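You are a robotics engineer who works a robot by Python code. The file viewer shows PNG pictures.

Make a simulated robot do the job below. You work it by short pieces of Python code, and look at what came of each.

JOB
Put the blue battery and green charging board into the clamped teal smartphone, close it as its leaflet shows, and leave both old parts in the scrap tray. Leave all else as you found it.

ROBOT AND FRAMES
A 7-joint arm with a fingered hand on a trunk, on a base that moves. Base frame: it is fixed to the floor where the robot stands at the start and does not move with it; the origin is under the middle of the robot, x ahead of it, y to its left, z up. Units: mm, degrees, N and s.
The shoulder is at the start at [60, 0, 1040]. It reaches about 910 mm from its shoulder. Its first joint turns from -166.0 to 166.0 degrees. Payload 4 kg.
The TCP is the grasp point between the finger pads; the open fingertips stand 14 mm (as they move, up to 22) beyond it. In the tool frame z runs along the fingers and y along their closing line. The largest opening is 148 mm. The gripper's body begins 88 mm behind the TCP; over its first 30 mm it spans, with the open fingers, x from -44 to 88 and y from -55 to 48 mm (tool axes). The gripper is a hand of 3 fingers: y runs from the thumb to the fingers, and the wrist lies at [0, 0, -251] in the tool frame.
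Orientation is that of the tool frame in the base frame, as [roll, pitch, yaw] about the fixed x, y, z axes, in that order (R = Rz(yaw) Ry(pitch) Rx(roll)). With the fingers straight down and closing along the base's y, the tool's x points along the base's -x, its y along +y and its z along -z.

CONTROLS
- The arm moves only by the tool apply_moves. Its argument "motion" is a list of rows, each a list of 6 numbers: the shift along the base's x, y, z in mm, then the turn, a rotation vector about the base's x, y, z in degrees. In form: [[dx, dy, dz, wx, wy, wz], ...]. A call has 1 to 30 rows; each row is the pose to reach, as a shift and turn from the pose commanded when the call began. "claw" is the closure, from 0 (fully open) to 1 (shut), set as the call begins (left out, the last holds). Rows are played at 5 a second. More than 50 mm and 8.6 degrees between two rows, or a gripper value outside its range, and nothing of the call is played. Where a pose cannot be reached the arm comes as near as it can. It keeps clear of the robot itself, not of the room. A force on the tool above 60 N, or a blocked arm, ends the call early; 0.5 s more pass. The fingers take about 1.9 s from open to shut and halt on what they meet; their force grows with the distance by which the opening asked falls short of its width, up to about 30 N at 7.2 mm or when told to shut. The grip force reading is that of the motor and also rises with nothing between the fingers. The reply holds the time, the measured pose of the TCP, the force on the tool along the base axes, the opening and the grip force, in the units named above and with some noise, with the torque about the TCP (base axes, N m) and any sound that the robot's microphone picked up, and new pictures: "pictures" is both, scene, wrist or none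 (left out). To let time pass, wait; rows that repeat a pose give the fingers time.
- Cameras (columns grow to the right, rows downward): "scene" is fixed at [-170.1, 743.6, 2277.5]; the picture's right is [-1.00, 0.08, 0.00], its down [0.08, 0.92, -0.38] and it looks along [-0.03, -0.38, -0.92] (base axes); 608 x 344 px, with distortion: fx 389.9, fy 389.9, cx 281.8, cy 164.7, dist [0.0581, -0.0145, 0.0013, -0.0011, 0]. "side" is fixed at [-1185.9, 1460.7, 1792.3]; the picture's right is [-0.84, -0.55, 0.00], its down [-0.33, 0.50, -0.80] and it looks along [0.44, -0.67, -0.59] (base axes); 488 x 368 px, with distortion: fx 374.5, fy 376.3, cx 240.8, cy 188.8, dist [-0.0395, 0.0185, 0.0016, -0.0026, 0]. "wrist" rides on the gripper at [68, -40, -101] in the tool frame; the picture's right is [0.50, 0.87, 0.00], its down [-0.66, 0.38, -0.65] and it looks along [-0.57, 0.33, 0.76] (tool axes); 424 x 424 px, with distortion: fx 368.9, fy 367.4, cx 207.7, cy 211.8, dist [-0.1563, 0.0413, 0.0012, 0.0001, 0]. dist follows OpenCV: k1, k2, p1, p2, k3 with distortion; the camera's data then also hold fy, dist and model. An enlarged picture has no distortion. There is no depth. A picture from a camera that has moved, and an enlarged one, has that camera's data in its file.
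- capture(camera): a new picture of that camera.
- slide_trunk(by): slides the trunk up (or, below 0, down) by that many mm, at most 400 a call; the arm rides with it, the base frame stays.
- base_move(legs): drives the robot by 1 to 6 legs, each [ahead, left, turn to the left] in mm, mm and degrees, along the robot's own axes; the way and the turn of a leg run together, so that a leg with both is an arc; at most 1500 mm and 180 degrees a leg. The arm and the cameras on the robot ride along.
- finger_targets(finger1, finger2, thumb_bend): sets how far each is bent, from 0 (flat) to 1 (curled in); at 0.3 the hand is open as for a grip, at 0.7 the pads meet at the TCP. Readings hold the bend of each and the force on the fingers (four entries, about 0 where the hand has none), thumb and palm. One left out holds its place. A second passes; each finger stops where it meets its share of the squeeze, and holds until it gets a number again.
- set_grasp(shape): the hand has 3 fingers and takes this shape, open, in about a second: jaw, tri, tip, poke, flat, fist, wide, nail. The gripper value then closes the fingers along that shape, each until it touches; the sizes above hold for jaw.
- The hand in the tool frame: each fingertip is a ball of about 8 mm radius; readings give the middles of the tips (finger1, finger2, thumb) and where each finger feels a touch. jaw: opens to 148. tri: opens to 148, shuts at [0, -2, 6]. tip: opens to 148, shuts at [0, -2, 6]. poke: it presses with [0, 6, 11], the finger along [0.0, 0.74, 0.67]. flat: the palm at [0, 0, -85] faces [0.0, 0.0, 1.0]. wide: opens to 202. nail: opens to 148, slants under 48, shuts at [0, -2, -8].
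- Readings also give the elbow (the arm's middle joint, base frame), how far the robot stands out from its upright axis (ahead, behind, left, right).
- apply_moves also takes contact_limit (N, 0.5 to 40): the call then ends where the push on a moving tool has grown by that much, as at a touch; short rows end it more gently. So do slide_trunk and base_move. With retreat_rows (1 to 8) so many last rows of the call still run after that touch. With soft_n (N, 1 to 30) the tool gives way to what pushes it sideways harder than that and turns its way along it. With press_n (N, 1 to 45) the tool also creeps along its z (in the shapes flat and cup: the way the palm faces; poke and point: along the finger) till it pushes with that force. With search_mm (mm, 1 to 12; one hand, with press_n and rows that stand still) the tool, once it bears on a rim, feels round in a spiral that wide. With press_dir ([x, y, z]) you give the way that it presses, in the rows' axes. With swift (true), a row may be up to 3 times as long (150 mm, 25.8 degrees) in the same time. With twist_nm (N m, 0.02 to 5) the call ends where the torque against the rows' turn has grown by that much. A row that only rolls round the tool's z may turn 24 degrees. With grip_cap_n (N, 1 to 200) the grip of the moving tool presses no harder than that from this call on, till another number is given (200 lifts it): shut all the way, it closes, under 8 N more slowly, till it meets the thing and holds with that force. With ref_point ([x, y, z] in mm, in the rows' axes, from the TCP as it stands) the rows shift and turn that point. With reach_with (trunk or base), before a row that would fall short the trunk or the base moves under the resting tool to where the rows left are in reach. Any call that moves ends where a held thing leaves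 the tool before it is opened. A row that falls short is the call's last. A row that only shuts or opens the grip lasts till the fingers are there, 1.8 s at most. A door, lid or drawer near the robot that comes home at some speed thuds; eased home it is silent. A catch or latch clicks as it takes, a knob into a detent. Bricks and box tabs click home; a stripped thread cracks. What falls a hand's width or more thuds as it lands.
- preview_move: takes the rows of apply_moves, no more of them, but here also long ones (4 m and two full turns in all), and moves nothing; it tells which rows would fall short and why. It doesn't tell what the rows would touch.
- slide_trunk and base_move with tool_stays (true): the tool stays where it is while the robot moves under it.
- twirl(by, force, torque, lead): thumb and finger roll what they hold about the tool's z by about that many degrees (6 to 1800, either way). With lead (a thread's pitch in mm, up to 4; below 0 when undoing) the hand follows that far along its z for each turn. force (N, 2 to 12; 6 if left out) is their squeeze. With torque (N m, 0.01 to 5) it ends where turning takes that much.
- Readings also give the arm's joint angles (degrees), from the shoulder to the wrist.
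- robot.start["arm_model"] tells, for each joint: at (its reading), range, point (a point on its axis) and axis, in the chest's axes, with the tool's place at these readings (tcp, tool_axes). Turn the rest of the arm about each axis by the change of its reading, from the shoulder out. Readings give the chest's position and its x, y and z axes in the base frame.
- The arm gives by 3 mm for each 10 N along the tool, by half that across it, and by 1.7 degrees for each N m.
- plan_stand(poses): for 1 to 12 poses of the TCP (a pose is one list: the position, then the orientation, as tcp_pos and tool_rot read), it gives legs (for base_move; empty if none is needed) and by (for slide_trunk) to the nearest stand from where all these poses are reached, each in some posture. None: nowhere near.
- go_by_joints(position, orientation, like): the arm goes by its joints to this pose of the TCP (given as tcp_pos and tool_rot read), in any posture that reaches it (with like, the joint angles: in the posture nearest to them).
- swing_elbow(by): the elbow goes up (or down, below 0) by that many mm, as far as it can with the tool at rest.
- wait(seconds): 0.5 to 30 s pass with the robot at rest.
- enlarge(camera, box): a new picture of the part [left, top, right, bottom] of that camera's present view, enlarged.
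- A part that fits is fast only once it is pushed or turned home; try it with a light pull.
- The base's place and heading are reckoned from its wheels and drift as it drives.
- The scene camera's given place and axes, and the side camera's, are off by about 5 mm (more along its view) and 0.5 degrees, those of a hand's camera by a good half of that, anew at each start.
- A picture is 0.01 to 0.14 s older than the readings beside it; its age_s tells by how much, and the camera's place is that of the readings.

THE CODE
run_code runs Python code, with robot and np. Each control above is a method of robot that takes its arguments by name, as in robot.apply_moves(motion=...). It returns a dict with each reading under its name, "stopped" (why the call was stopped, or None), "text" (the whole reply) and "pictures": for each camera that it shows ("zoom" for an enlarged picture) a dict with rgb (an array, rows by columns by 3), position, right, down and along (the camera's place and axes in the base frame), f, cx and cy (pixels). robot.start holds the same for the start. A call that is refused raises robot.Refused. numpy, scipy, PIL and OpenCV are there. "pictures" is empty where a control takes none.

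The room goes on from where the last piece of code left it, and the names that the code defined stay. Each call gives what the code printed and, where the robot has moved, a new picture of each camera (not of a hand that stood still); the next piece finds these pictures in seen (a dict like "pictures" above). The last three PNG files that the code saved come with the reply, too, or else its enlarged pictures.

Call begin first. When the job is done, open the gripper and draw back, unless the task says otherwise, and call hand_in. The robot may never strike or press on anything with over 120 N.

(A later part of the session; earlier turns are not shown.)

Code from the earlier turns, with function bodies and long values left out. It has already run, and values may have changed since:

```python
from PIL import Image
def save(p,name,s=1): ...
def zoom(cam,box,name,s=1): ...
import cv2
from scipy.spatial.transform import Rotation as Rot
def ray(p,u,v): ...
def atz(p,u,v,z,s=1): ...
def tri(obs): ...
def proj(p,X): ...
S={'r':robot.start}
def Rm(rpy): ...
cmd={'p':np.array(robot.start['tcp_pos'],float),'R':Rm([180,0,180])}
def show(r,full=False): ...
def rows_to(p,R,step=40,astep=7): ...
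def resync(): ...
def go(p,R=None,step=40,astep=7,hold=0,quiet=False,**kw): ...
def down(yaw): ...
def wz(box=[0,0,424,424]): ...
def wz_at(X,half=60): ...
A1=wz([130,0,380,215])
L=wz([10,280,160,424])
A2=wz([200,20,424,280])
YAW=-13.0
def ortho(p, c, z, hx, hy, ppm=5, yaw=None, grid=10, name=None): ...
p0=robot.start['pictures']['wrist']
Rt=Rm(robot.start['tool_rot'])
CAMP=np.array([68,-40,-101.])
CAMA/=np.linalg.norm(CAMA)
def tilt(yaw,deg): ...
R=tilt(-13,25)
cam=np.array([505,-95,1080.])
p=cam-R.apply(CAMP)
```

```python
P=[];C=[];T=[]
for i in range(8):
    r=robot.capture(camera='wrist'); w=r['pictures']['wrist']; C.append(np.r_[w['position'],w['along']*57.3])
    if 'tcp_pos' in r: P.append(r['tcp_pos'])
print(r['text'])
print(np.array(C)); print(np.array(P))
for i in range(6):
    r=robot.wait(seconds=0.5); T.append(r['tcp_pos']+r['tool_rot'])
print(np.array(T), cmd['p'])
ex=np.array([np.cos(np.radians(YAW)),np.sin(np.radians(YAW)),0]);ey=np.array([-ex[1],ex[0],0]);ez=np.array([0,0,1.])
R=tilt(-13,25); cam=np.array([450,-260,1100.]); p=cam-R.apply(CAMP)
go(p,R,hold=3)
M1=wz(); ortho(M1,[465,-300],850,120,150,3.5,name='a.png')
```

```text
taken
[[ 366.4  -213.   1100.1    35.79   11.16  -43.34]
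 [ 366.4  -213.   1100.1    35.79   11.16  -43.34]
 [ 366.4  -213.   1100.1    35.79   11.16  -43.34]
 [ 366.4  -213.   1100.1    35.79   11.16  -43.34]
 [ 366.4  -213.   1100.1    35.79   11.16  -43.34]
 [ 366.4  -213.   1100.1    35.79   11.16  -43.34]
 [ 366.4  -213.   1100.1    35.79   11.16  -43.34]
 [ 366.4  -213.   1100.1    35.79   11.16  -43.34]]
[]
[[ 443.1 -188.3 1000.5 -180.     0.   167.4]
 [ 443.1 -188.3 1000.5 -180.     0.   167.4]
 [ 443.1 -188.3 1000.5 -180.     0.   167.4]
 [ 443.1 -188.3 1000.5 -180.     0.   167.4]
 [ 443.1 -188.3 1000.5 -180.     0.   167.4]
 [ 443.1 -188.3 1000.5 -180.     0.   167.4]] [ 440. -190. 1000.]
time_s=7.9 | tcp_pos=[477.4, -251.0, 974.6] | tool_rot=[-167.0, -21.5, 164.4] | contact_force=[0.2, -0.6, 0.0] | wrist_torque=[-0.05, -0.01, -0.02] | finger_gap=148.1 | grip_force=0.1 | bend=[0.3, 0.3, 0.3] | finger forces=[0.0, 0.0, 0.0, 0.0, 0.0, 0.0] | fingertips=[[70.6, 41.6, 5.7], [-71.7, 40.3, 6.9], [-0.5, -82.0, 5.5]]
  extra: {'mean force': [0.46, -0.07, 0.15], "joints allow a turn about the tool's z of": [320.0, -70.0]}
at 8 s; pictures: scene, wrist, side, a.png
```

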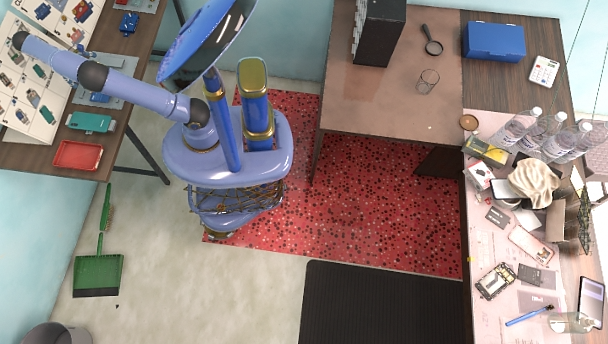

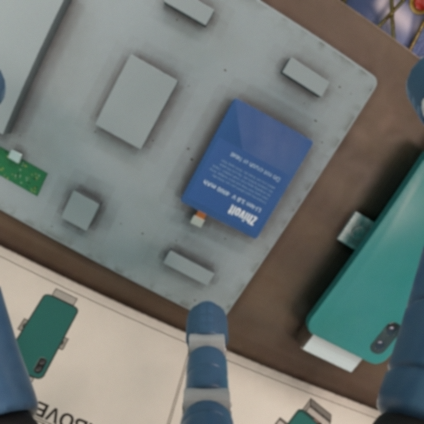

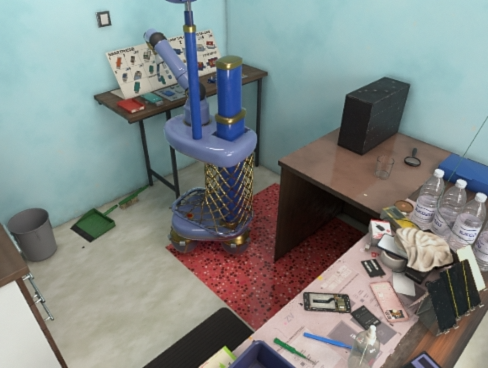

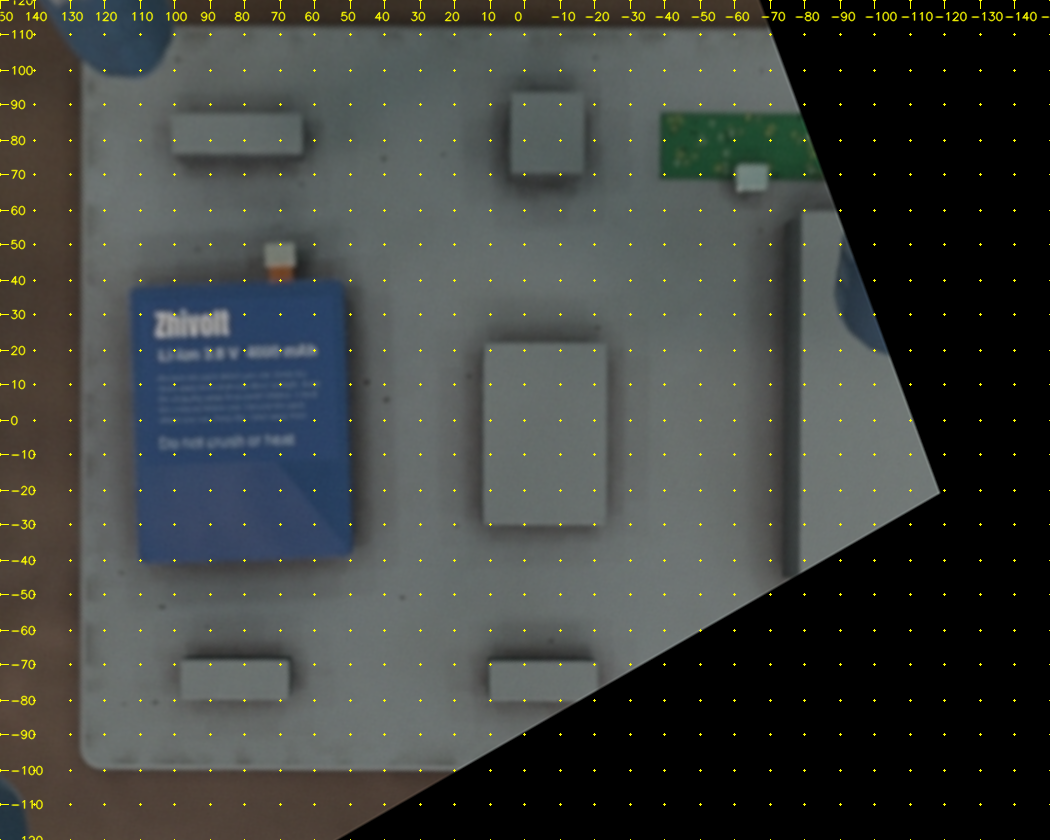

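```python
R=tilt(-13,25); cam=np.array([440,-380,1100.]); p=cam-R.apply(CAMP)
go(p,R,hold=3)
M2=wz(); ortho(M2,[465,-300]-100*ey[:2],850,120,120,3.5,name='a.png')
Bd=np.array([465,-300,850])+78*ex-65*ey
B1=wz_at(Bd,50); save(B1,'b.png',2)
go([440,-400,960],down(-13),hold=3)
M3=wz()
B2=wz_at(Bd,50); save(B2,'c.png',2)
```

```text
time_s=9.5 | tcp_pos=[469.2, -374.0, 976.2] | tool_rot=[-167.0, -21.5, 164.4] | contact_force=[-0.7, 0.3, -0.2] | wrist_torque=[-0.02, 0.0, 0.0] | finger_gap=148.1 | grip_force=0.0 | bend=[0.3, 0.3, 0.3] | finger forces=[0.0, 0.0, 0.0, 0.1, 0.0, 0.1] | fingertips=[[70.6, 41.6, 5.7], [-71.7, 40.3, 6.9], [-0.5, -82.0, 5.5]]
  extra: {'mean force': [0.24, -0.09, 0.21], "joints allow a turn about the tool's z of": [310.0, -50.0]}
time_s=11.0 | tcp_pos=[440.4, -400.0, 960.0] | tool_rot=[-179.7, 0.1, 166.9] | contact_force=[-0.2, -0.5, -0.4] | wrist_torque=[-0.03, 0.01, 0.01] | finger_gap=148.1 | grip_force=0.1 | bend=[0.3, 0.3, 0.3] | finger forces=[0.0, 0.0, 0.1, 0.0, 0.1, 0.0] | fingertips=[[70.6, 41.6, 5.7], [-71.7, 40.3, 6.9], [-0.5, -82.0, 5.5]]
  extra: {'mean force': [-0.14, 0.08, -0.63], "joints allow a turn about the tool's z of": [330.0, -40.0]}
at 11 s; pictures: scene, wrist, side, a.png, b.png, c.png
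```

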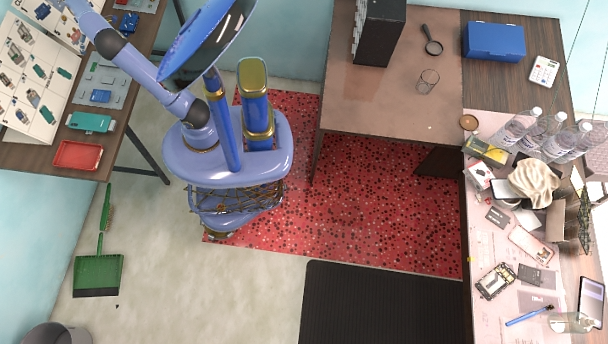

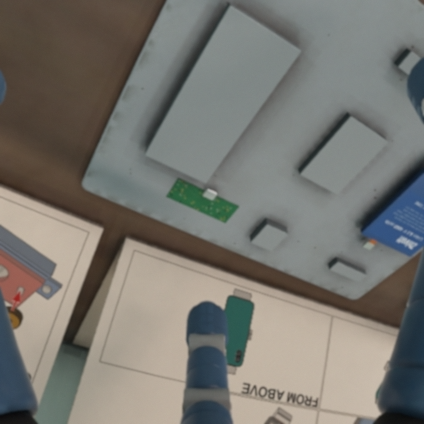

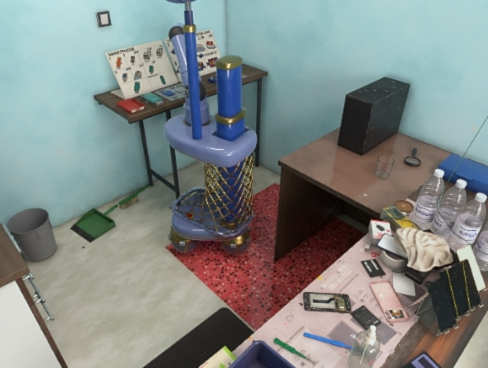

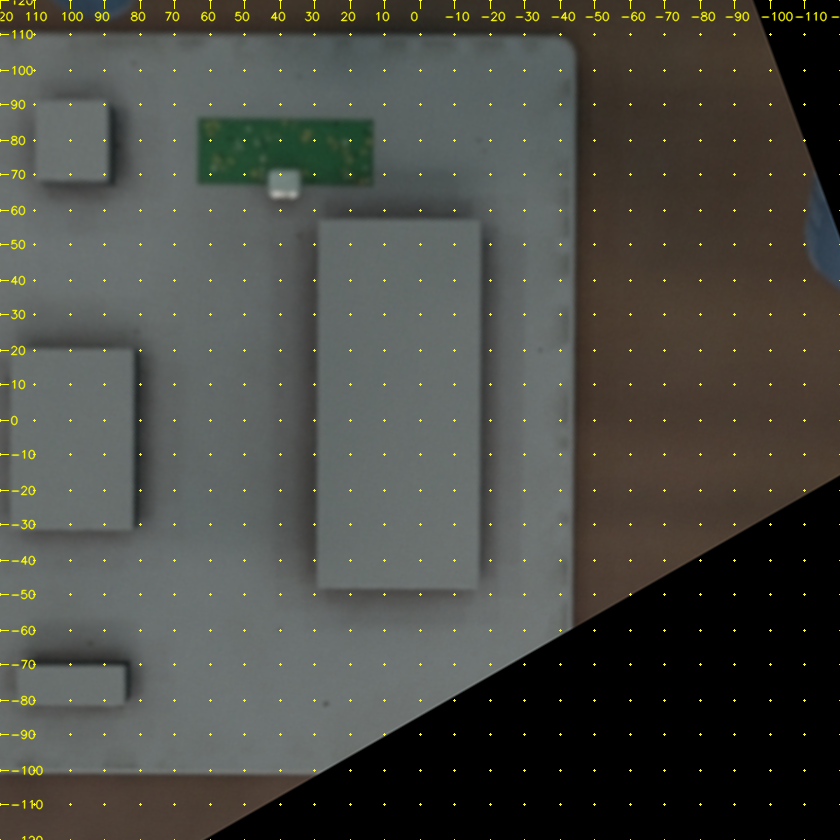

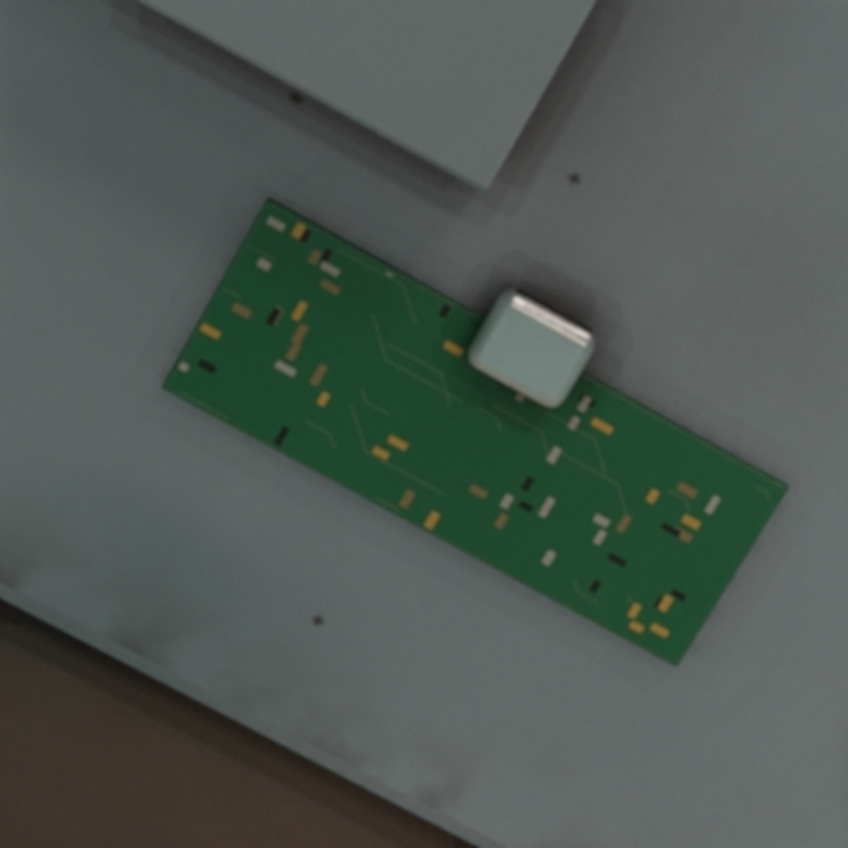

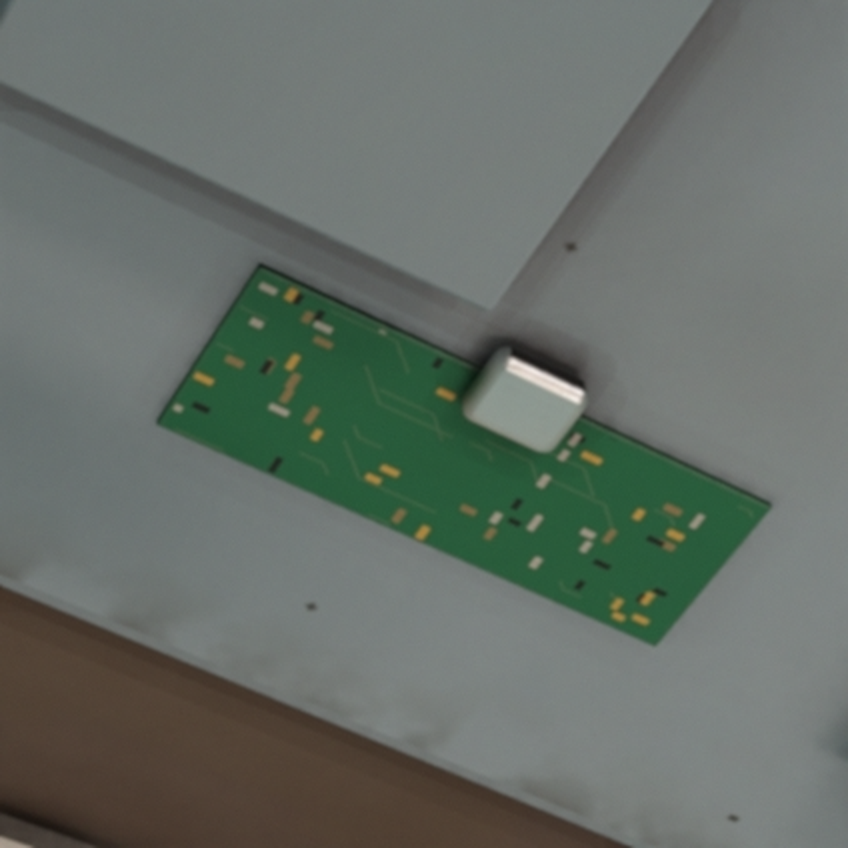

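```python
go([440,-250,1000],down(-13),quiet=True)
def claw(c,n=1,**kw):
    r=robot.apply_moves(motion=[[0]*6]*n,claw=float(c),**kw); S['r']=r; return r
TAB={}
for sh in ['jaw','tip','nail']:
    robot.set_grasp(shape=sh); TAB[sh]=[]
    for c in [0,.2,.4,.5,.6,.7,.8,.9,1.0]:
        r=claw(c,3); TAB[sh].append((c,r['finger_gap'],r['fingertips'],r['bend']))
        print(sh,c,r['finger_gap'],r['fingertips'],r['bend'],r['grip_force'])
        if c==.8 and sh!='tip': save(wz([100,100,324,324]),sh+'.png',2)
save(wz([140,140,284,284]),'c.png',2)
```

```text
jaw 0 148.1 [[70.6, 41.6, 5.7], [-71.7, 40.3, 6.9], [-0.5, -82.0, 5.5]] [0.3, 0.3, 0.3] 0.1
jaw 0.2 118.5 [[58.0, 33.7, 5.4], [-57.7, 34.6, 5.8], [-0.3, -67.3, 6.2]] [0.38, 0.38, 0.39] 0.0
jaw 0.4 88.9 [[45.1, 25.5, 6.6], [-45.1, 26.2, 6.1], [0.0, -53.0, 6.0]] [0.46, 0.46, 0.46] 0.1
jaw 0.5 74.0 [[39.1, 22.0, 4.8], [-39.8, 23.4, 6.4], [0.1, -44.7, 4.7]] [0.5, 0.5, 0.5] 0.0
jaw 0.6 58.2 [[31.9, 17.4, 5.7], [-31.9, 17.6, 5.8], [-0.1, -36.9, 5.3]] [0.54, 0.54, 0.54] 0.1
jaw 0.7 41.4 [[24.4, 15.3, 6.2], [-25.2, 15.0, 6.5], [-0.3, -28.1, 5.9]] [0.59, 0.59, 0.59] 0.0
jaw 0.8 29.9 [[19.1, 11.1, 5.7], [-19.9, 11.5, 6.2], [-0.3, -22.3, 5.4]] [0.62, 0.62, 0.62] 0.1
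jaw 0.9 15.4 [[13.6, 7.0, 6.3], [-12.4, 6.5, 5.6], [-0.3, -15.1, 4.8]] [0.66, 0.67, 0.66] 0.1
jaw 1.0 0.1 [[4.3, 4.0, 4.7], [-5.2, 4.6, 4.4], [0.5, -5.3, 4.9]] [0.71, 0.71, 0.7] 30.2
tip 0 147.6 [[70.8, 41.5, 6.2], [-70.4, 41.2, 6.8], [0.1, -82.6, 5.5]] [0.3, 0.3, 0.3] 0.0
tip 0.2 114.1 [[56.8, 33.3, 5.9], [-57.1, 33.3, 6.3], [1.0, -66.8, 5.3]] [0.38, 0.38, 0.4] 0.2
tip 0.4 88.9 [[44.7, 25.7, 6.4], [-44.2, 25.8, 5.8], [-0.7, -52.1, 5.8]] [0.46, 0.46, 0.46] 0.0
tip 0.5 74.3 [[39.0, 21.3, 6.0], [-38.4, 22.4, 6.3], [0.2, -45.2, 6.0]] [0.5, 0.5, 0.5] 0.1
tip 0.6 57.6 [[32.5, 18.6, 6.4], [-33.8, 19.3, 6.0], [0.0, -37.3, 6.3]] [0.54, 0.54, 0.55] 0.0
tip 0.7 44.7 [[26.0, 14.8, 5.7], [-27.6, 15.3, 6.4], [-0.3, -30.1, 6.4]] [0.58, 0.58, 0.58] 0.1
tip 0.8 26.7 [[16.0, 9.3, 4.6], [-17.6, 10.5, 5.3], [0.0, -20.6, 5.6]] [0.64, 0.64, 0.63] 0.0
tip 0.9 14.6 [[13.4, 8.2, 5.8], [-13.3, 8.1, 6.3], [-0.2, -16.0, 6.4]] [0.66, 0.66, 0.66] 0.1
tip 1.0 0.0 [[4.9, 2.4, 5.8], [-4.9, 2.1, 5.3], [-0.3, -6.3, 5.0]] [0.71, 0.71, 0.7] 29.9
nail 0 148.1 [[70.7, 41.2, 6.4], [-71.8, 41.4, 6.0], [-0.6, -81.8, 6.7]] [0.3, 0.3, 0.3] 0.1
nail 0.2 115.6 [[58.1, 33.2, 5.7], [-57.2, 33.1, 6.6], [0.1, -66.4, 6.4]] [0.38, 0.38, 0.39] 0.1
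nail 0.4 88.2 [[45.1, 26.7, 5.1], [-44.8, 26.0, 6.3], [0.2, -51.6, 5.8]] [0.46, 0.46, 0.46] 0.0
nail 0.5 72.4 [[38.9, 23.4, 6.2], [-38.8, 22.3, 6.2], [-0.2, -44.4, 4.5]] [0.5, 0.5, 0.5] 0.2
nail 0.6 58.1 [[32.4, 17.4, -1.2], [-31.9, 18.1, -2.0], [-0.3, -34.9, -2.9]] [0.56, 0.56, 0.46] 0.1
nail 0.7 46.8 [[25.9, 15.8, -7.4], [-25.6, 14.8, -7.5], [0.2, -30.1, -8.4]] [0.62, 0.62, 0.51] 0.1
nail 0.8 27.3 [[18.8, 10.2, -8.0], [-19.5, 10.8, -7.7], [-0.2, -22.0, -7.4]] [0.67, 0.67, 0.55] 0.0
nail 0.9 14.0 [[12.4, 6.7, -7.6], [-12.8, 7.5, -8.8], [-0.1, -15.0, -8.0]] [0.72, 0.72, 0.59] 0.0
nail 1.0 0.1 [[5.0, 4.2, -8.2], [-5.9, 2.4, -8.7], [0.2, -5.0, -8.4]] [0.75, 0.75, 0.84] 30.3
at 52 s; pictures: scene, wrist, side, jaw.png, nail.png, c.png
```

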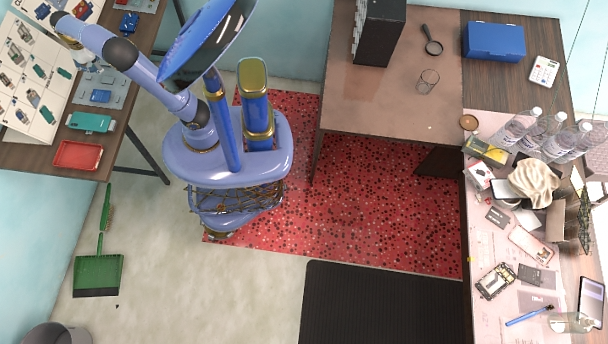

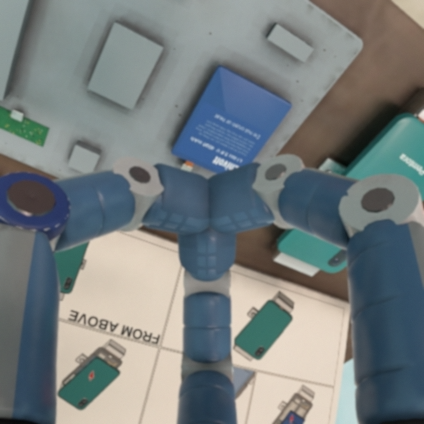

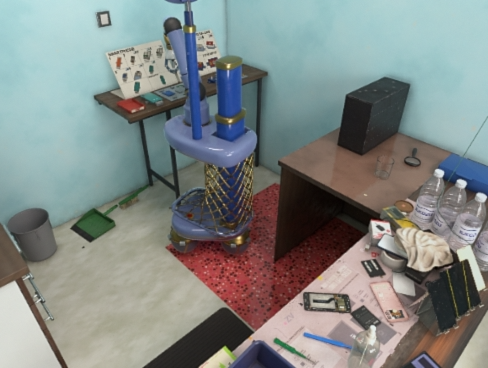

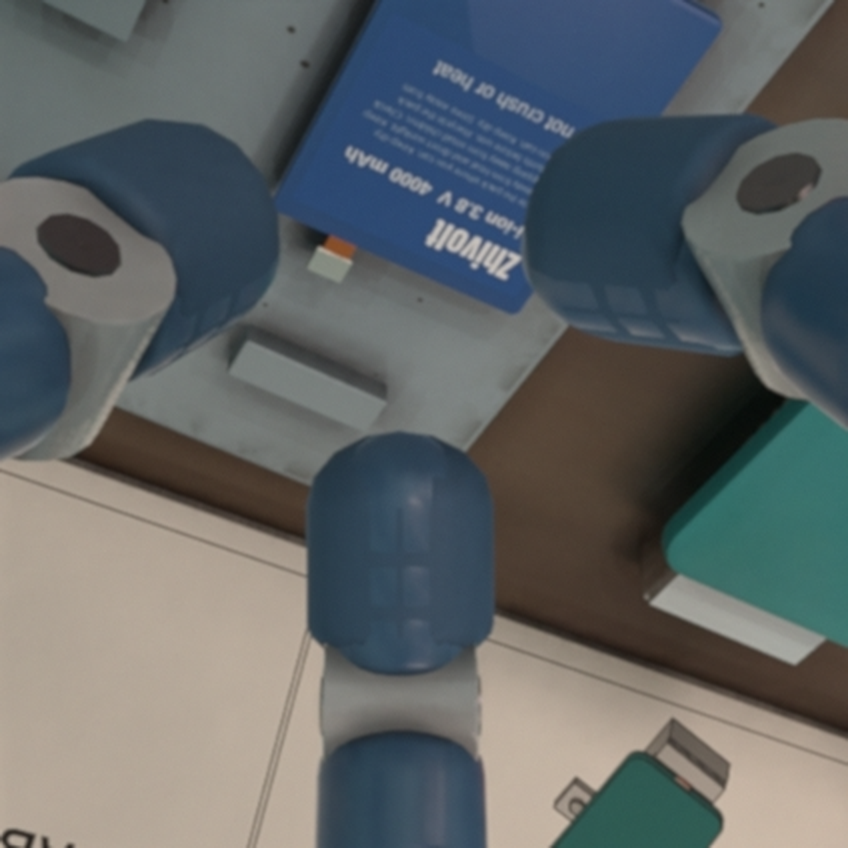

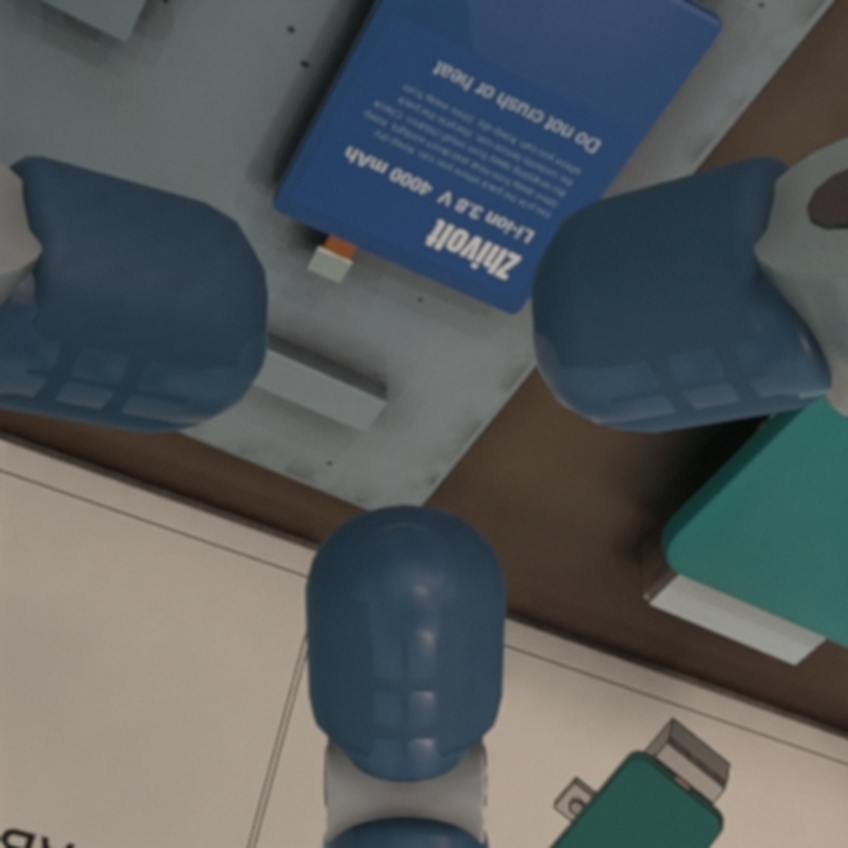

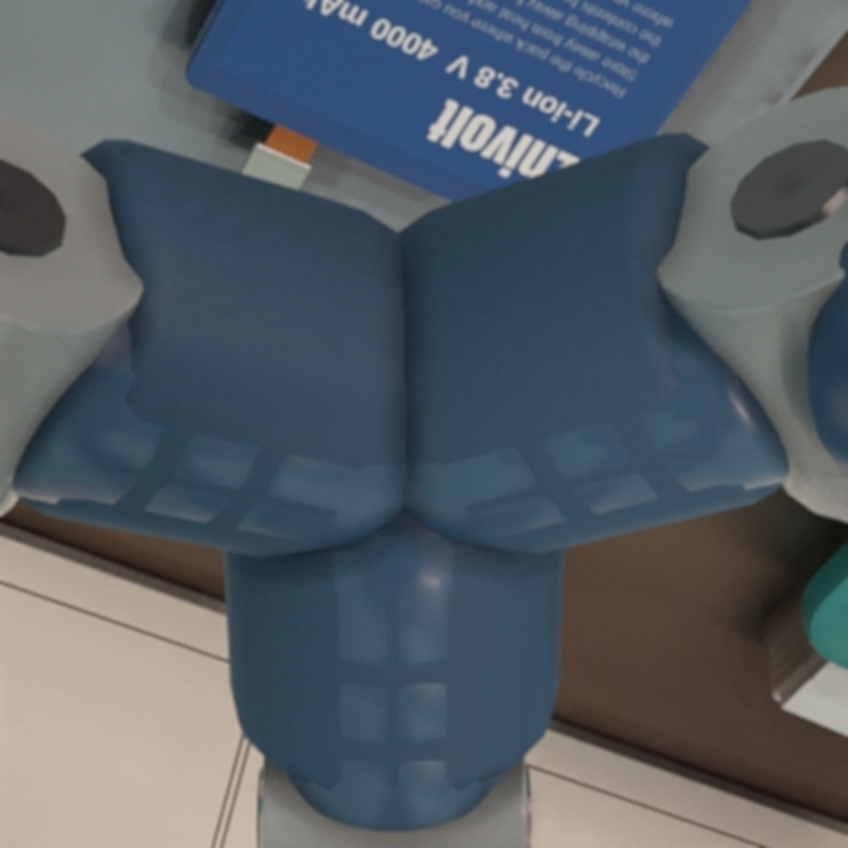

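```python
robot.set_grasp(shape='jaw')
PH=np.array([517,-95,874.])-8.5*ex-2.5*ey; print(PH)
def tips(p,R,loc=[[71,41,6],[-71,41,6],[0,-82,6]]): return np.array(p)+R.apply(np.array(loc,float))
R=tilt(30,-20); a=R.apply(CAMA); print(a)
p=PH+np.array([-45,-110,65.]); print(p,tips(p,R),p+R.apply(CAMP),p+R.apply([0,0,-251]))
print(robot.preview_move(motion=[[float(x) for x in rows_to(p,R)[-1]]])['text'])
go(p+[0,0,30],R,quiet=True); go(p,R,hold=2)
V1=wz_at(PH-37*ey-40*ex,70); Image.fromarray(V1['rgb'][::-1,::-1]).resize((848,848),Image.LANCZOS).save('a.png')
V2=wz_at(PH-37*ey+40*ex,70); Image.fromarray(V2['rgb'][::-1,::-1]).resize((848,848),Image.LANCZOS).save('b.png')
```

```text
[508.16 -95.52 874.  ]
[ 0.44  0.76 -0.49]
[ 463.16 -205.52  939.  ] [[ 383.43 -201.6   919.34]
 [ 502.7  -137.02  961.4 ]
 [ 506.42 -272.62  919.34]] [ 409.37 -299.96 1006.93] [ 420.23 -279.87 1174.86]
every row is in reach
fingertips at the last pose, as now bent (base frame): [[387.0, -200.0, 919.0], [501.0, -138.0, 959.0], [505.0, -268.0, 919.0]]
time_s=55.6 | tcp_pos=[465.1, -205.0, 939.7] | tool_rot=[169.8, 17.3, -151.8] | contact_force=[0.0, 0.3, -0.3] | wrist_torque=[-0.04, 0.0, 0.0] | finger_gap=146.8 | grip_force=0.0 | bend=[0.3, 0.3, 0.31] | finger forces=[0.0, 0.0, 0.0, 0.0, 0.1, 0.0] | fingertips=[[70.7, 40.9, 5.2], [-71.0, 40.9, 6.6], [-0.3, -82.3, 5.3]]
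  extra: {'mean force': [0.49, -0.08, -0.48], "joints allow a turn about the tool's z of": [360.0, 0.0]}
at 56 s; pictures: scene, wrist, side, a.png, b.png
```

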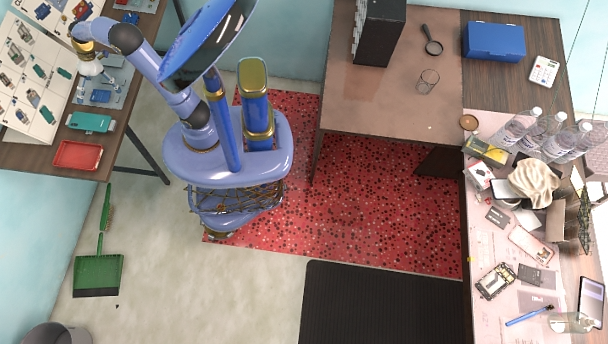

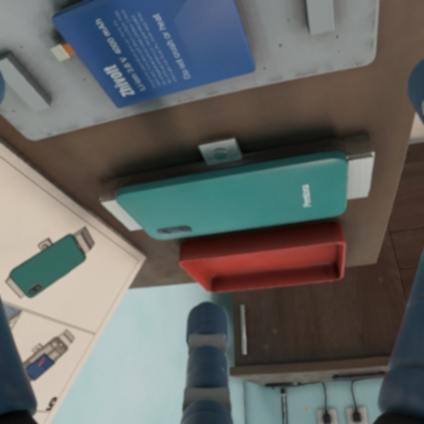

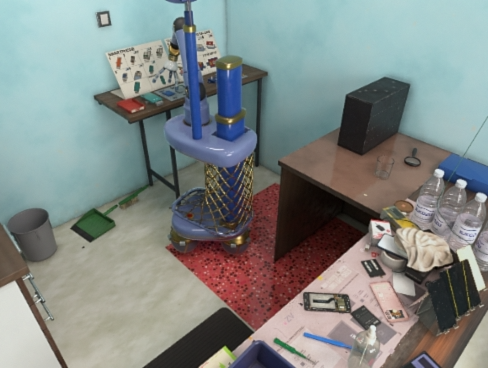

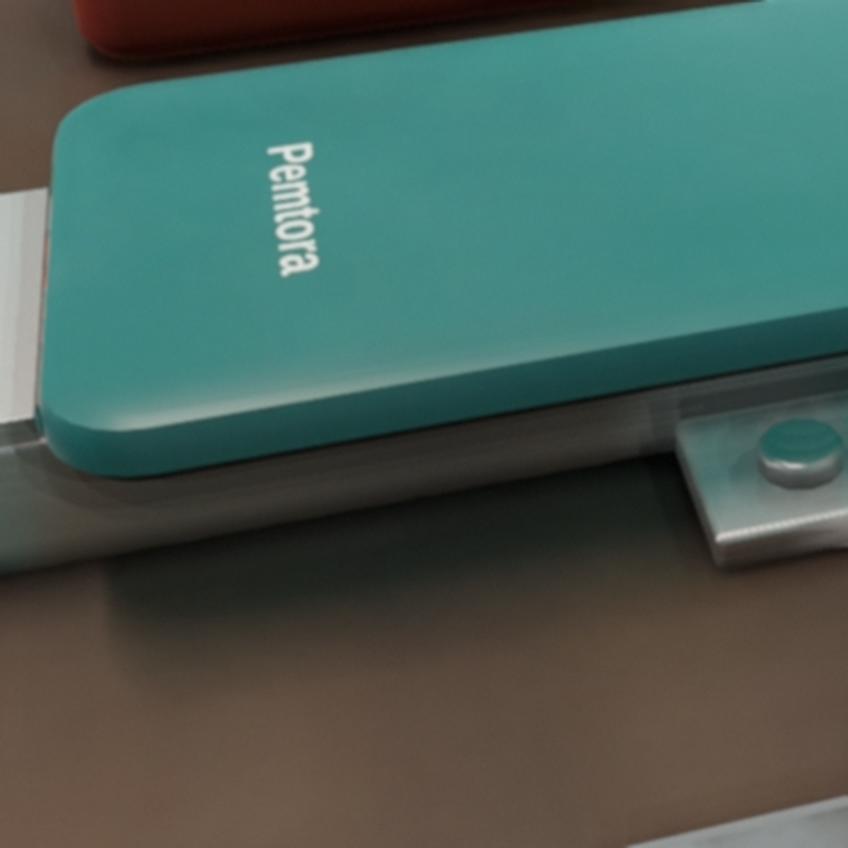

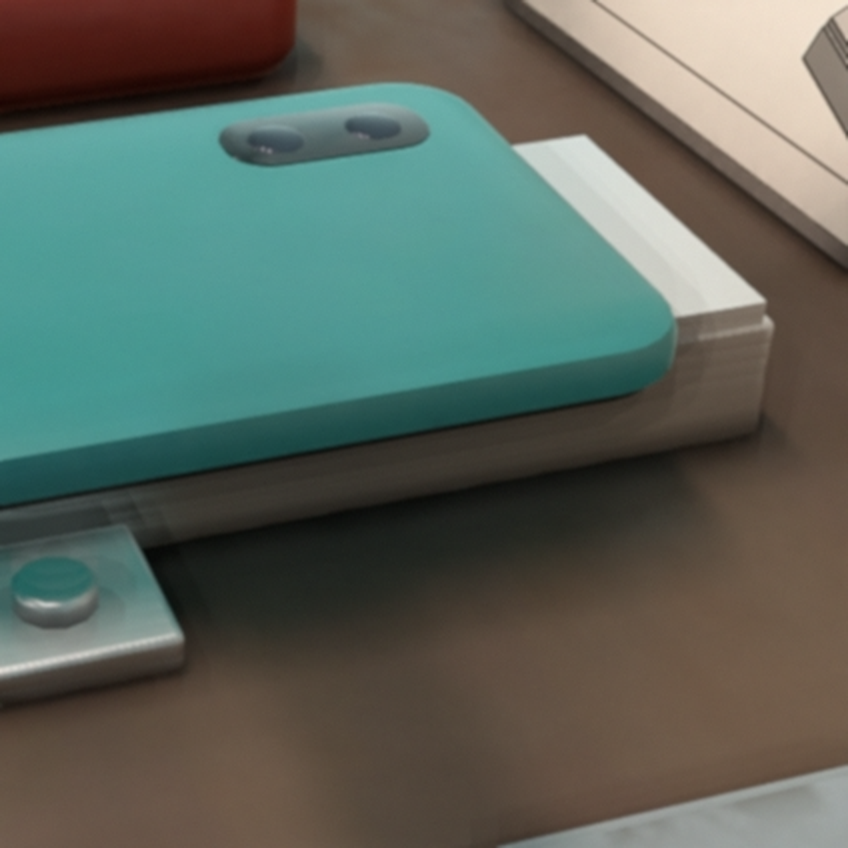

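```python
import time
BT=np.array([465,-300,858.])+0*ex+80*ey+15*ex
print(BT)
go(cmd['p']+[0,0,50],quiet=True)
CAL=[]
t0=time.time()
for yaw,tl,d in [(25,0,250),(-13,15,230),(-13,-15,260),(-13,0,220),(-58,0,230),(-58,15,260),(-103,-10,240),(-103,12,240),(-148,0,230),(-193,20,240),(-193,0,220),(-238,10,240),(-275,0,230)]:
    R=tilt(yaw,tl) if tl else down(yaw)
    cam=BT-R.apply(CAMA)*d; p=cam-R.apply(CAMP)
    zt_=tips(p,R)[:,2].min()
    if zt_<915: p[2]+=915-zt_
    pv=robot.preview_move(motion=[[float(x) for x in rows_to(p,R)[-1]]])['text']
    if not pv.startswith('every'): print(yaw,pv); continue
    r=go(p,R,hold=3,quiet=True)
    if r['stopped']: break
    z=wz_at(BT,65)
    CAL.append(dict(z=z,cp=cmd['p'].copy(),cR=cmd['R'],tp=np.array(r['tcp_pos']),tR=Rm(r['tool_rot'])))
    imp=z['position']-Rm(r['tool_rot']).apply(CAMP)
    print(yaw,tl,p,'read-cmd',np.array(r['tcp_pos'])-p,'cam-cmd',imp-p,(Rm(r['tool_rot'])*R.inv()).as_rotvec(degrees=True))
print(time.time()-t0)
ims=[ortho(c['z'],BT,858,35,40,3.5) for c in CAL]
while len(ims)%4: ims.append(ims[0]*0)
Image.fromarray(np.vstack([np.hstack(ims[i:i+4]) for i in range(0,len(ims),4)])).save('a.png')
```

```text
[ 497.61 -225.42  858.  ]
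25 0 [ 448.59 -294.66  945.93] read-cmd [ 0.71 -1.04 -2.73] cam-cmd [-0.05 -0.36 -3.24] [-0.04  0.09  0.2 ]
-13 15 [ 449.23 -239.73  946.9 ] read-cmd [-0.23  0.23 -0.1 ] cam-cmd [-0.65  0.76 -0.49] [-0.15  0.09  0.11]
-13 -15 [ 389.43 -258.04  931.41] read-cmd [ 0.47 -0.46  0.19] cam-cmd [ 1.21  1.53 -1.05] [-0.11  0.08  0.24]
-13 0 [ 435.13 -244.04  923.26] read-cmd [-0.43  1.34 -1.66] cam-cmd [-0.05  3.55 -2.74] [-0.07  0.12 -0.1 ]
-58 0 [ 434.49 -191.34  930.81] read-cmd [ 1.41  1.24 -0.21] cam-cmd [ 0.99  2.27 -0.02] [-0.03 -0.14 -0.2 ]
-58 15 [ 441.7  -195.2   973.88] read-cmd [ 1.1  -0.7   1.42] cam-cmd [ 1.94  0.16 -0.49] [ 0.16 -0.17 -0.28]
-103 -10 [ 471.42 -138.22  928.03] read-cmd [ 0.08 -0.48 -1.23] cam-cmd [ 1.53  0.1  -1.63] [ 0.01 -0.17 -0.09]
-103 12 [ 480.54 -168.04  952.89] read-cmd [ 0.76  0.44 -0.89] cam-cmd [ 1.3   1.46 -0.39] [ 0.23 -0.02 -0.04]
-148 0 [ 531.7  -162.3   930.81] read-cmd [-0.4   0.4   0.29] cam-cmd [ 1.9   0.77 -1.4 ] [-0.19  0.12 -0.1 ]
-193 20 [ 541.81 -212.39  960.3 ] read-cmd [ 0.79 -2.11 -1.3 ] cam-cmd [ 0.98 -1.13 -1.15] [-0.22 -0.02  0.1 ]
-193 0 [ 560.09 -206.81  923.26] read-cmd [ 1.61  1.61 -2.36] cam-cmd [ 2.32  0.84 -2.74] [0.02 0.1  0.1 ]
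-238 10 [ 553.15 -255.47  950.74] read-cmd [2.15 1.67 0.56] cam-cmd [ 1.51  2.03 -0.74] [ 0.04 -0.16  0.11]
-275 0 [ 527.51 -290.64  930.81] read-cmd [ 1.39 -0.16 -1.01] cam-cmd [0.79 0.78 0.06] [ 0.01  0.1  -0.  ]
30.376498699188232
at 80 s; pictures: scene, wrist, side, a.png
```

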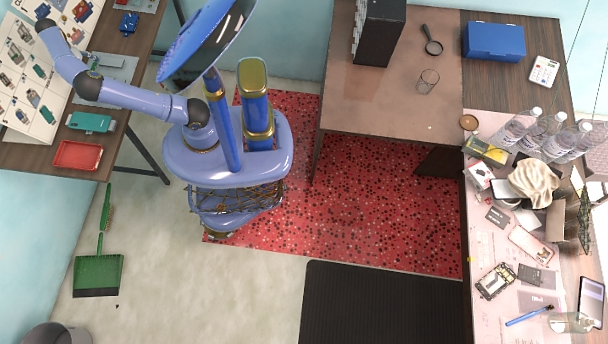

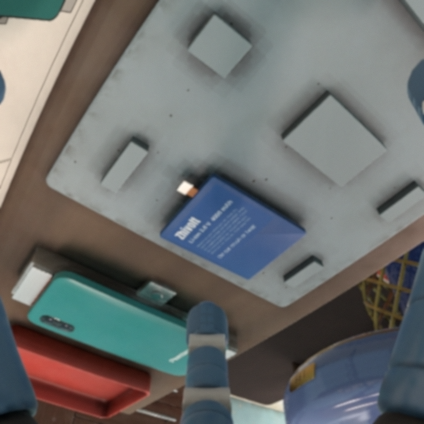

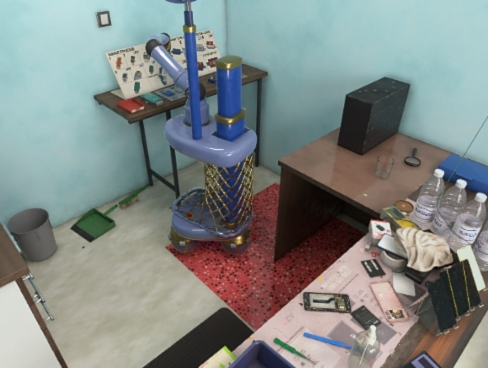

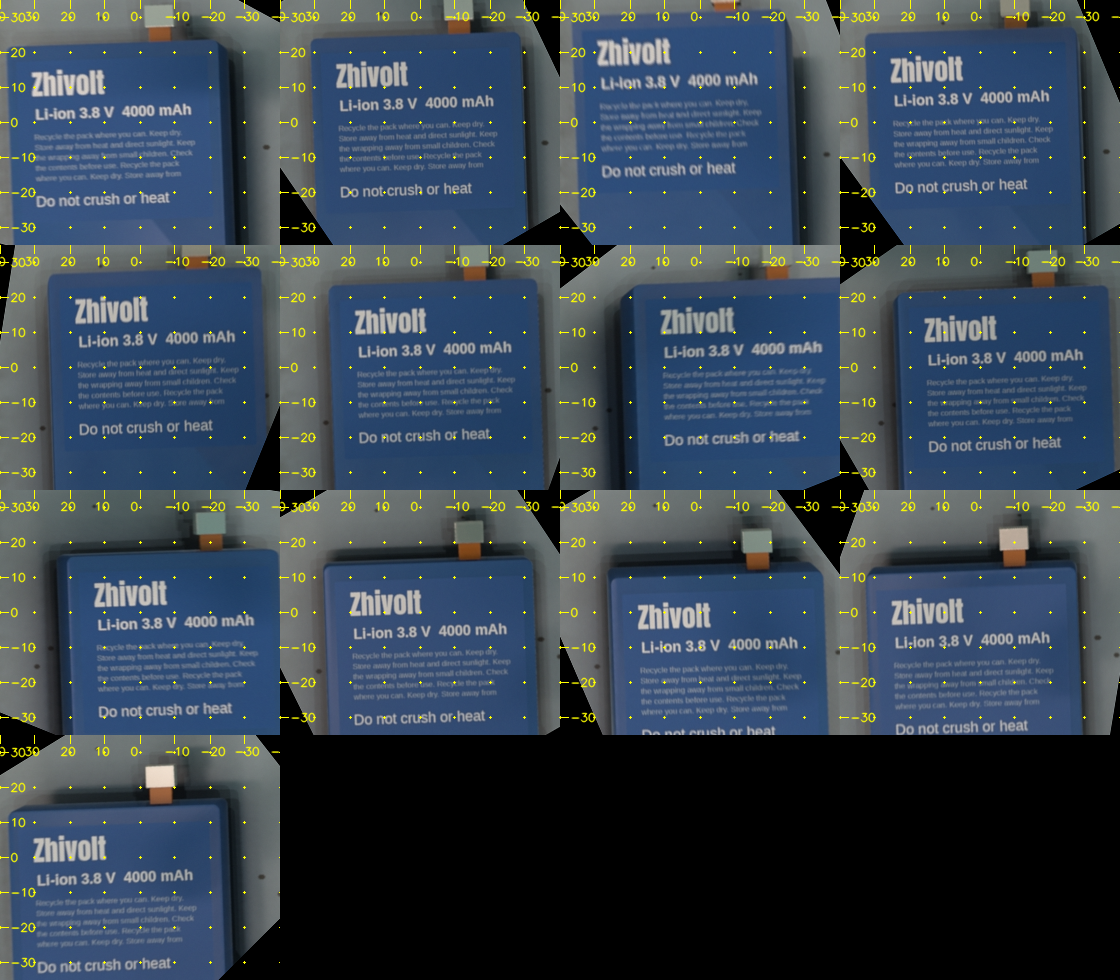

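```python
from scipy.optimize import least_squares
ppm=8;hx,hy=45,45;Z0=864
def o2w(u,v,c,z,hx,hy,ppm): 
    return np.array([c[0],c[1],z])+(hx-(np.asarray(v)[...,None]+.5)/ppm)*ex+(hy-(np.asarray(u)[...,None]+.5)/ppm)*ey
def gr(im):
    g=im.astype(np.float32)[...,0]; return g-cv2.GaussianBlur(g,(0,0),12)
O=[ortho(c['z'],BT,Z0,hx,hy,ppm,grid=0) for c in CAL]
ref=gr(O[1])
# template points on label (x',y')
pts=[(11,18),(11,8),(2,18),(2,4),(2,-10),(2,-18),(-22,17),(-22,4),(-22,-8),(-10,16),(-9,-14)]
obs=[]
for i,c in enumerate(CAL):
    g=gr(O[i])
    u0,v0=int((hy-25)*ppm),int((hx-16)*ppm); T=ref[v0:v0+41*ppm,u0:u0+48*ppm]
    m=cv2.matchTemplate(g,T,cv2.TM_CCOEFF_NORMED); _,sc,_,loc=cv2.minMaxLoc(m); du,dv=loc[0]-u0,loc[1]-v0
    n=0
    for j,(a,b) in enumerate(pts):
        u,v=int((hy-b)*ppm),int((hx-a)*ppm); h=32
        T=ref[v-h:v+h+1,u-h:u+h+1]; s=10
        G=g[v+dv-h-s:v+dv+h+s+1,u+du-h-s:u+du+h+s+1]
        m=cv2.matchTemplate(G,T,cv2.TM_CCOEFF_NORMED); _,sc2,_,l=cv2.minMaxLoc(m)
        if sc2<0.75 or min(l)==0 or max(l)==2*s: continue
        x,y=l; sx=.5*(m[y,x-1]-m[y,x+1])/(m[y,x-1]-2*m[y,x]+m[y,x+1]); sy=.5*(m[y-1,x]-m[y+1,x])/(m[y-1,x]-2*m[y,x]+m[y+1,x])
        X=o2w(u+du+x+sx-s,v+dv+y+sy-s,BT,Z0,hx,hy,ppm); obs.append((i,j,proj(c['z'],X)[0])); n+=1
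    print(i,round(sc,2),du/ppm,dv/ppm,n)
def camR(p): return np.stack([p['right'],p['down'],p['along']],1)
def orth(M):
    U,_,Vt=np.linalg.svd(M); return U@Vt
X0=np.array([o2w(int((hy-b)*ppm),int((hx-a)*ppm),BT,Z0,hx,hy,ppm) for a,b in pts])
# mount in tool frame as reported
Ms=[c['tR'].inv().as_matrix()@camR(c['z']) for c in CAL]; MR=orth(np.mean(Ms,0)); print(MR)
MP=np.mean([c['tR'].inv().apply(c['z']['position']-c['tp']) for c in CAL],0); print(MP, np.std([c['tR'].inv().apply(c['z']['position']-c['tp']) for c in CAL],0))
def fit(src,sp=0.7,sr=0.1):
    N=len(CAL)
    def poses(x):
        out=[]
        for i,c in enumerate(CAL):
            if src=='cam': P,Rc=c['z']['position'],orth(camR(c['z']))
            elif src=='cmd': P,Rc=c['cp']+c['cR'].apply(MP),c['cR'].as_matrix()@MR
            else: P,Rc=c['tp']+c['tR'].apply(MP),c['tR'].as_matrix()@MR
            e=x[7+2*len(pts)+6*i:][:6]
            out.append((P+Rc@x[:3]+e[:3],Rot.from_rotvec(e[3:],degrees=True).as_matrix()@Rc@Rot.from_rotvec(x[3:6],degrees=True).as_matrix()))
        return out
    def res(x):
        ps=poses(x); XY=x[7:7+2*len(pts)].reshape(-1,2); o=[]
        for i,j,uv in obs:
            P,Rc=ps[i]; q=Rc.T@(np.r_[XY[j],x[6]]-P); z=CAL[i]['z']
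            o+=[(z['f']*q[0]/q[2]+z['cx']-uv[0])/.3,(z['f']*q[1]/q[2]+z['cy']-uv[1])/.3]
        e=x[7+2*len(pts):].reshape(-1,6)
        return np.r_[o,(e[:,:3]/sp).ravel(),(e[:,3:]/sr).ravel(),x[:3]/3,x[3:6]/.3]
    x0=np.r_[np.zeros(6),Z0,X0[:,:2].ravel(),np.zeros(6*N)]
    s=least_squares(res,x0); x=s.x; e=x[7+2*len(pts):].reshape(-1,6)
    cov=np.linalg.inv(s.jac.T@s.jac)
    print(src,'mount',x[:6],'z',x[6],'sd',np.sqrt(np.diag(cov))[:7],'cost',s.cost,'pix rms',np.sqrt(np.mean(s.fun[:2*len(obs)]**2))*.3,'pose err sd',e.std(0))
    return x,e
for src in ['cam','cmd','read']: x,e=fit(src)
```

```text
0 0.95 -3.0 1.875 11
1 1.0 0.0 0.0 11
2 0.93 -1.875 -1.0 11
3 0.99 -0.25 0.75 11
4 0.92 2.625 0.0 11
5 0.98 2.875 0.5 11
6 0.91 4.875 1.5 11
7 0.97 3.625 1.625 11
8 0.96 4.25 4.125 11
9 0.98 1.125 6.0 11
10 0.95 2.125 7.125 11
11 0.98 -1.75 7.0 11
12 0.97 -3.375 5.125 11
[[ 0.5  -0.65 -0.57]
 [ 0.87  0.38  0.33]
 [ 0.   -0.65  0.76]]
[  68.42  -39.21 -100.43] [0.81 0.79 0.81]
cam mount [ 0.51 -1.09  0.86  0.25  0.04  0.06] z 865.1124978729289 sd [0.61 0.77 2.4  0.05 0.14 0.17 1.18] cost 11.049211738062949 pix rms 0.03741568689584719 pose err sd [0.34 0.4  0.48 0.02 0.02 0.04]
cmd mount [ 0.44 -1.21  1.03  0.25  0.    0.14] z 866.0028712235763 sd [0.61 0.77 2.4  0.05 0.14 0.17 1.18] cost 43.41594882546349 pix rms 0.07088899048087448 pose err sd [0.53 0.8  0.89 0.07 0.07 0.1 ]
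read mount [ 0.64 -1.41 -1.23  0.25 -0.02  0.11] z 864.629025347705 sd [0.62 0.77 2.4  0.05 0.14 0.17 1.18] cost 15.792341454876045 pix rms 0.040635718652559355 pose err sd [0.39 0.46 0.62 0.04 0.03 0.04]
at 80 s; pictures: none, as the robot has not moved
```

```python
MT=np.array([0.55,-1.2,0.0]); MW=np.array([0.25,0.02,0.08])
def pose_est(z,r=None):
    r=S['r'] if r is None else r
    Rc=orth(camR(z)); R1=Rot.from_matrix(Rc@MR.T); R2=Rm(r['tool_rot'])
    R=Rot.from_rotvec(0.35*(R2*R1.inv()).as_rotvec())*R1
    p1=z['position']-R.apply(MP); p=0.55*p1+0.45*np.array(r['tcp_pos'])
    return p,R
def fix(z,r=None):
    p,R=pose_est(z,r); Rc=R.as_matrix()@MR; q=dict(z)
    q['position']=p+R.apply(MP)+Rc@MT; Rc=Rc@Rot.from_rotvec(MW,degrees=True).as_matrix()
    q['right'],q['down'],q['along']=Rc[:,0],Rc[:,1],Rc[:,2]; q['tp']=p;q['tR']=R; return q
def look(X=None,half=70): return fix(wz() if X is None else wz_at(X,half))
def unw(yaw,p=None,tl=0,quiet=True):
    # turn to yaw in steps, keeping track of the unwrapped yaw
    y0=S.get('yaw',yaw); n=int(np.ceil(abs(yaw-y0)/120)) or 1; p0=cmd['p'].copy(); p=p0 if p is None else np.array(p,float)
    for i in range(1,n+1):
        y=y0+(yaw-y0)*i/n
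        r=go(p0+(p-p0)*i/n,tilt(y,tl) if (tl and i==n) else down(y),quiet=quiet or i<n,hold=3 if i==n else 0)
        if r['stopped']: return r
    S['yaw']=yaw; return r
S['yaw']=-275
def view(X,yaw,tl,d,minz=915):
    R=tilt(yaw,tl) if tl else down(yaw)
    cam=np.array(X)-R.apply(CAMA)*d; p=cam-R.apply(CAMP)
    zt_=tips(p,R)[:,2].min()
    if zt_<minz: p[2]+=minz-zt_
    return unw(yaw,p,tl)
go(cmd['p']+[-20,0,40],quiet=True)
PV=[]
for yaw,tl in [(-163,20),(-73,25),(-13,25),(-43,0)]:
    view(PH,yaw,tl,250); PV.append(look(PH,135))
Image.fromarray(np.hstack([ortho(z,PH,874,90,45,3.5) for z in PV])).save('a.png')
```

```text
at 92 s; pictures: scene, wrist, side, a.png
```

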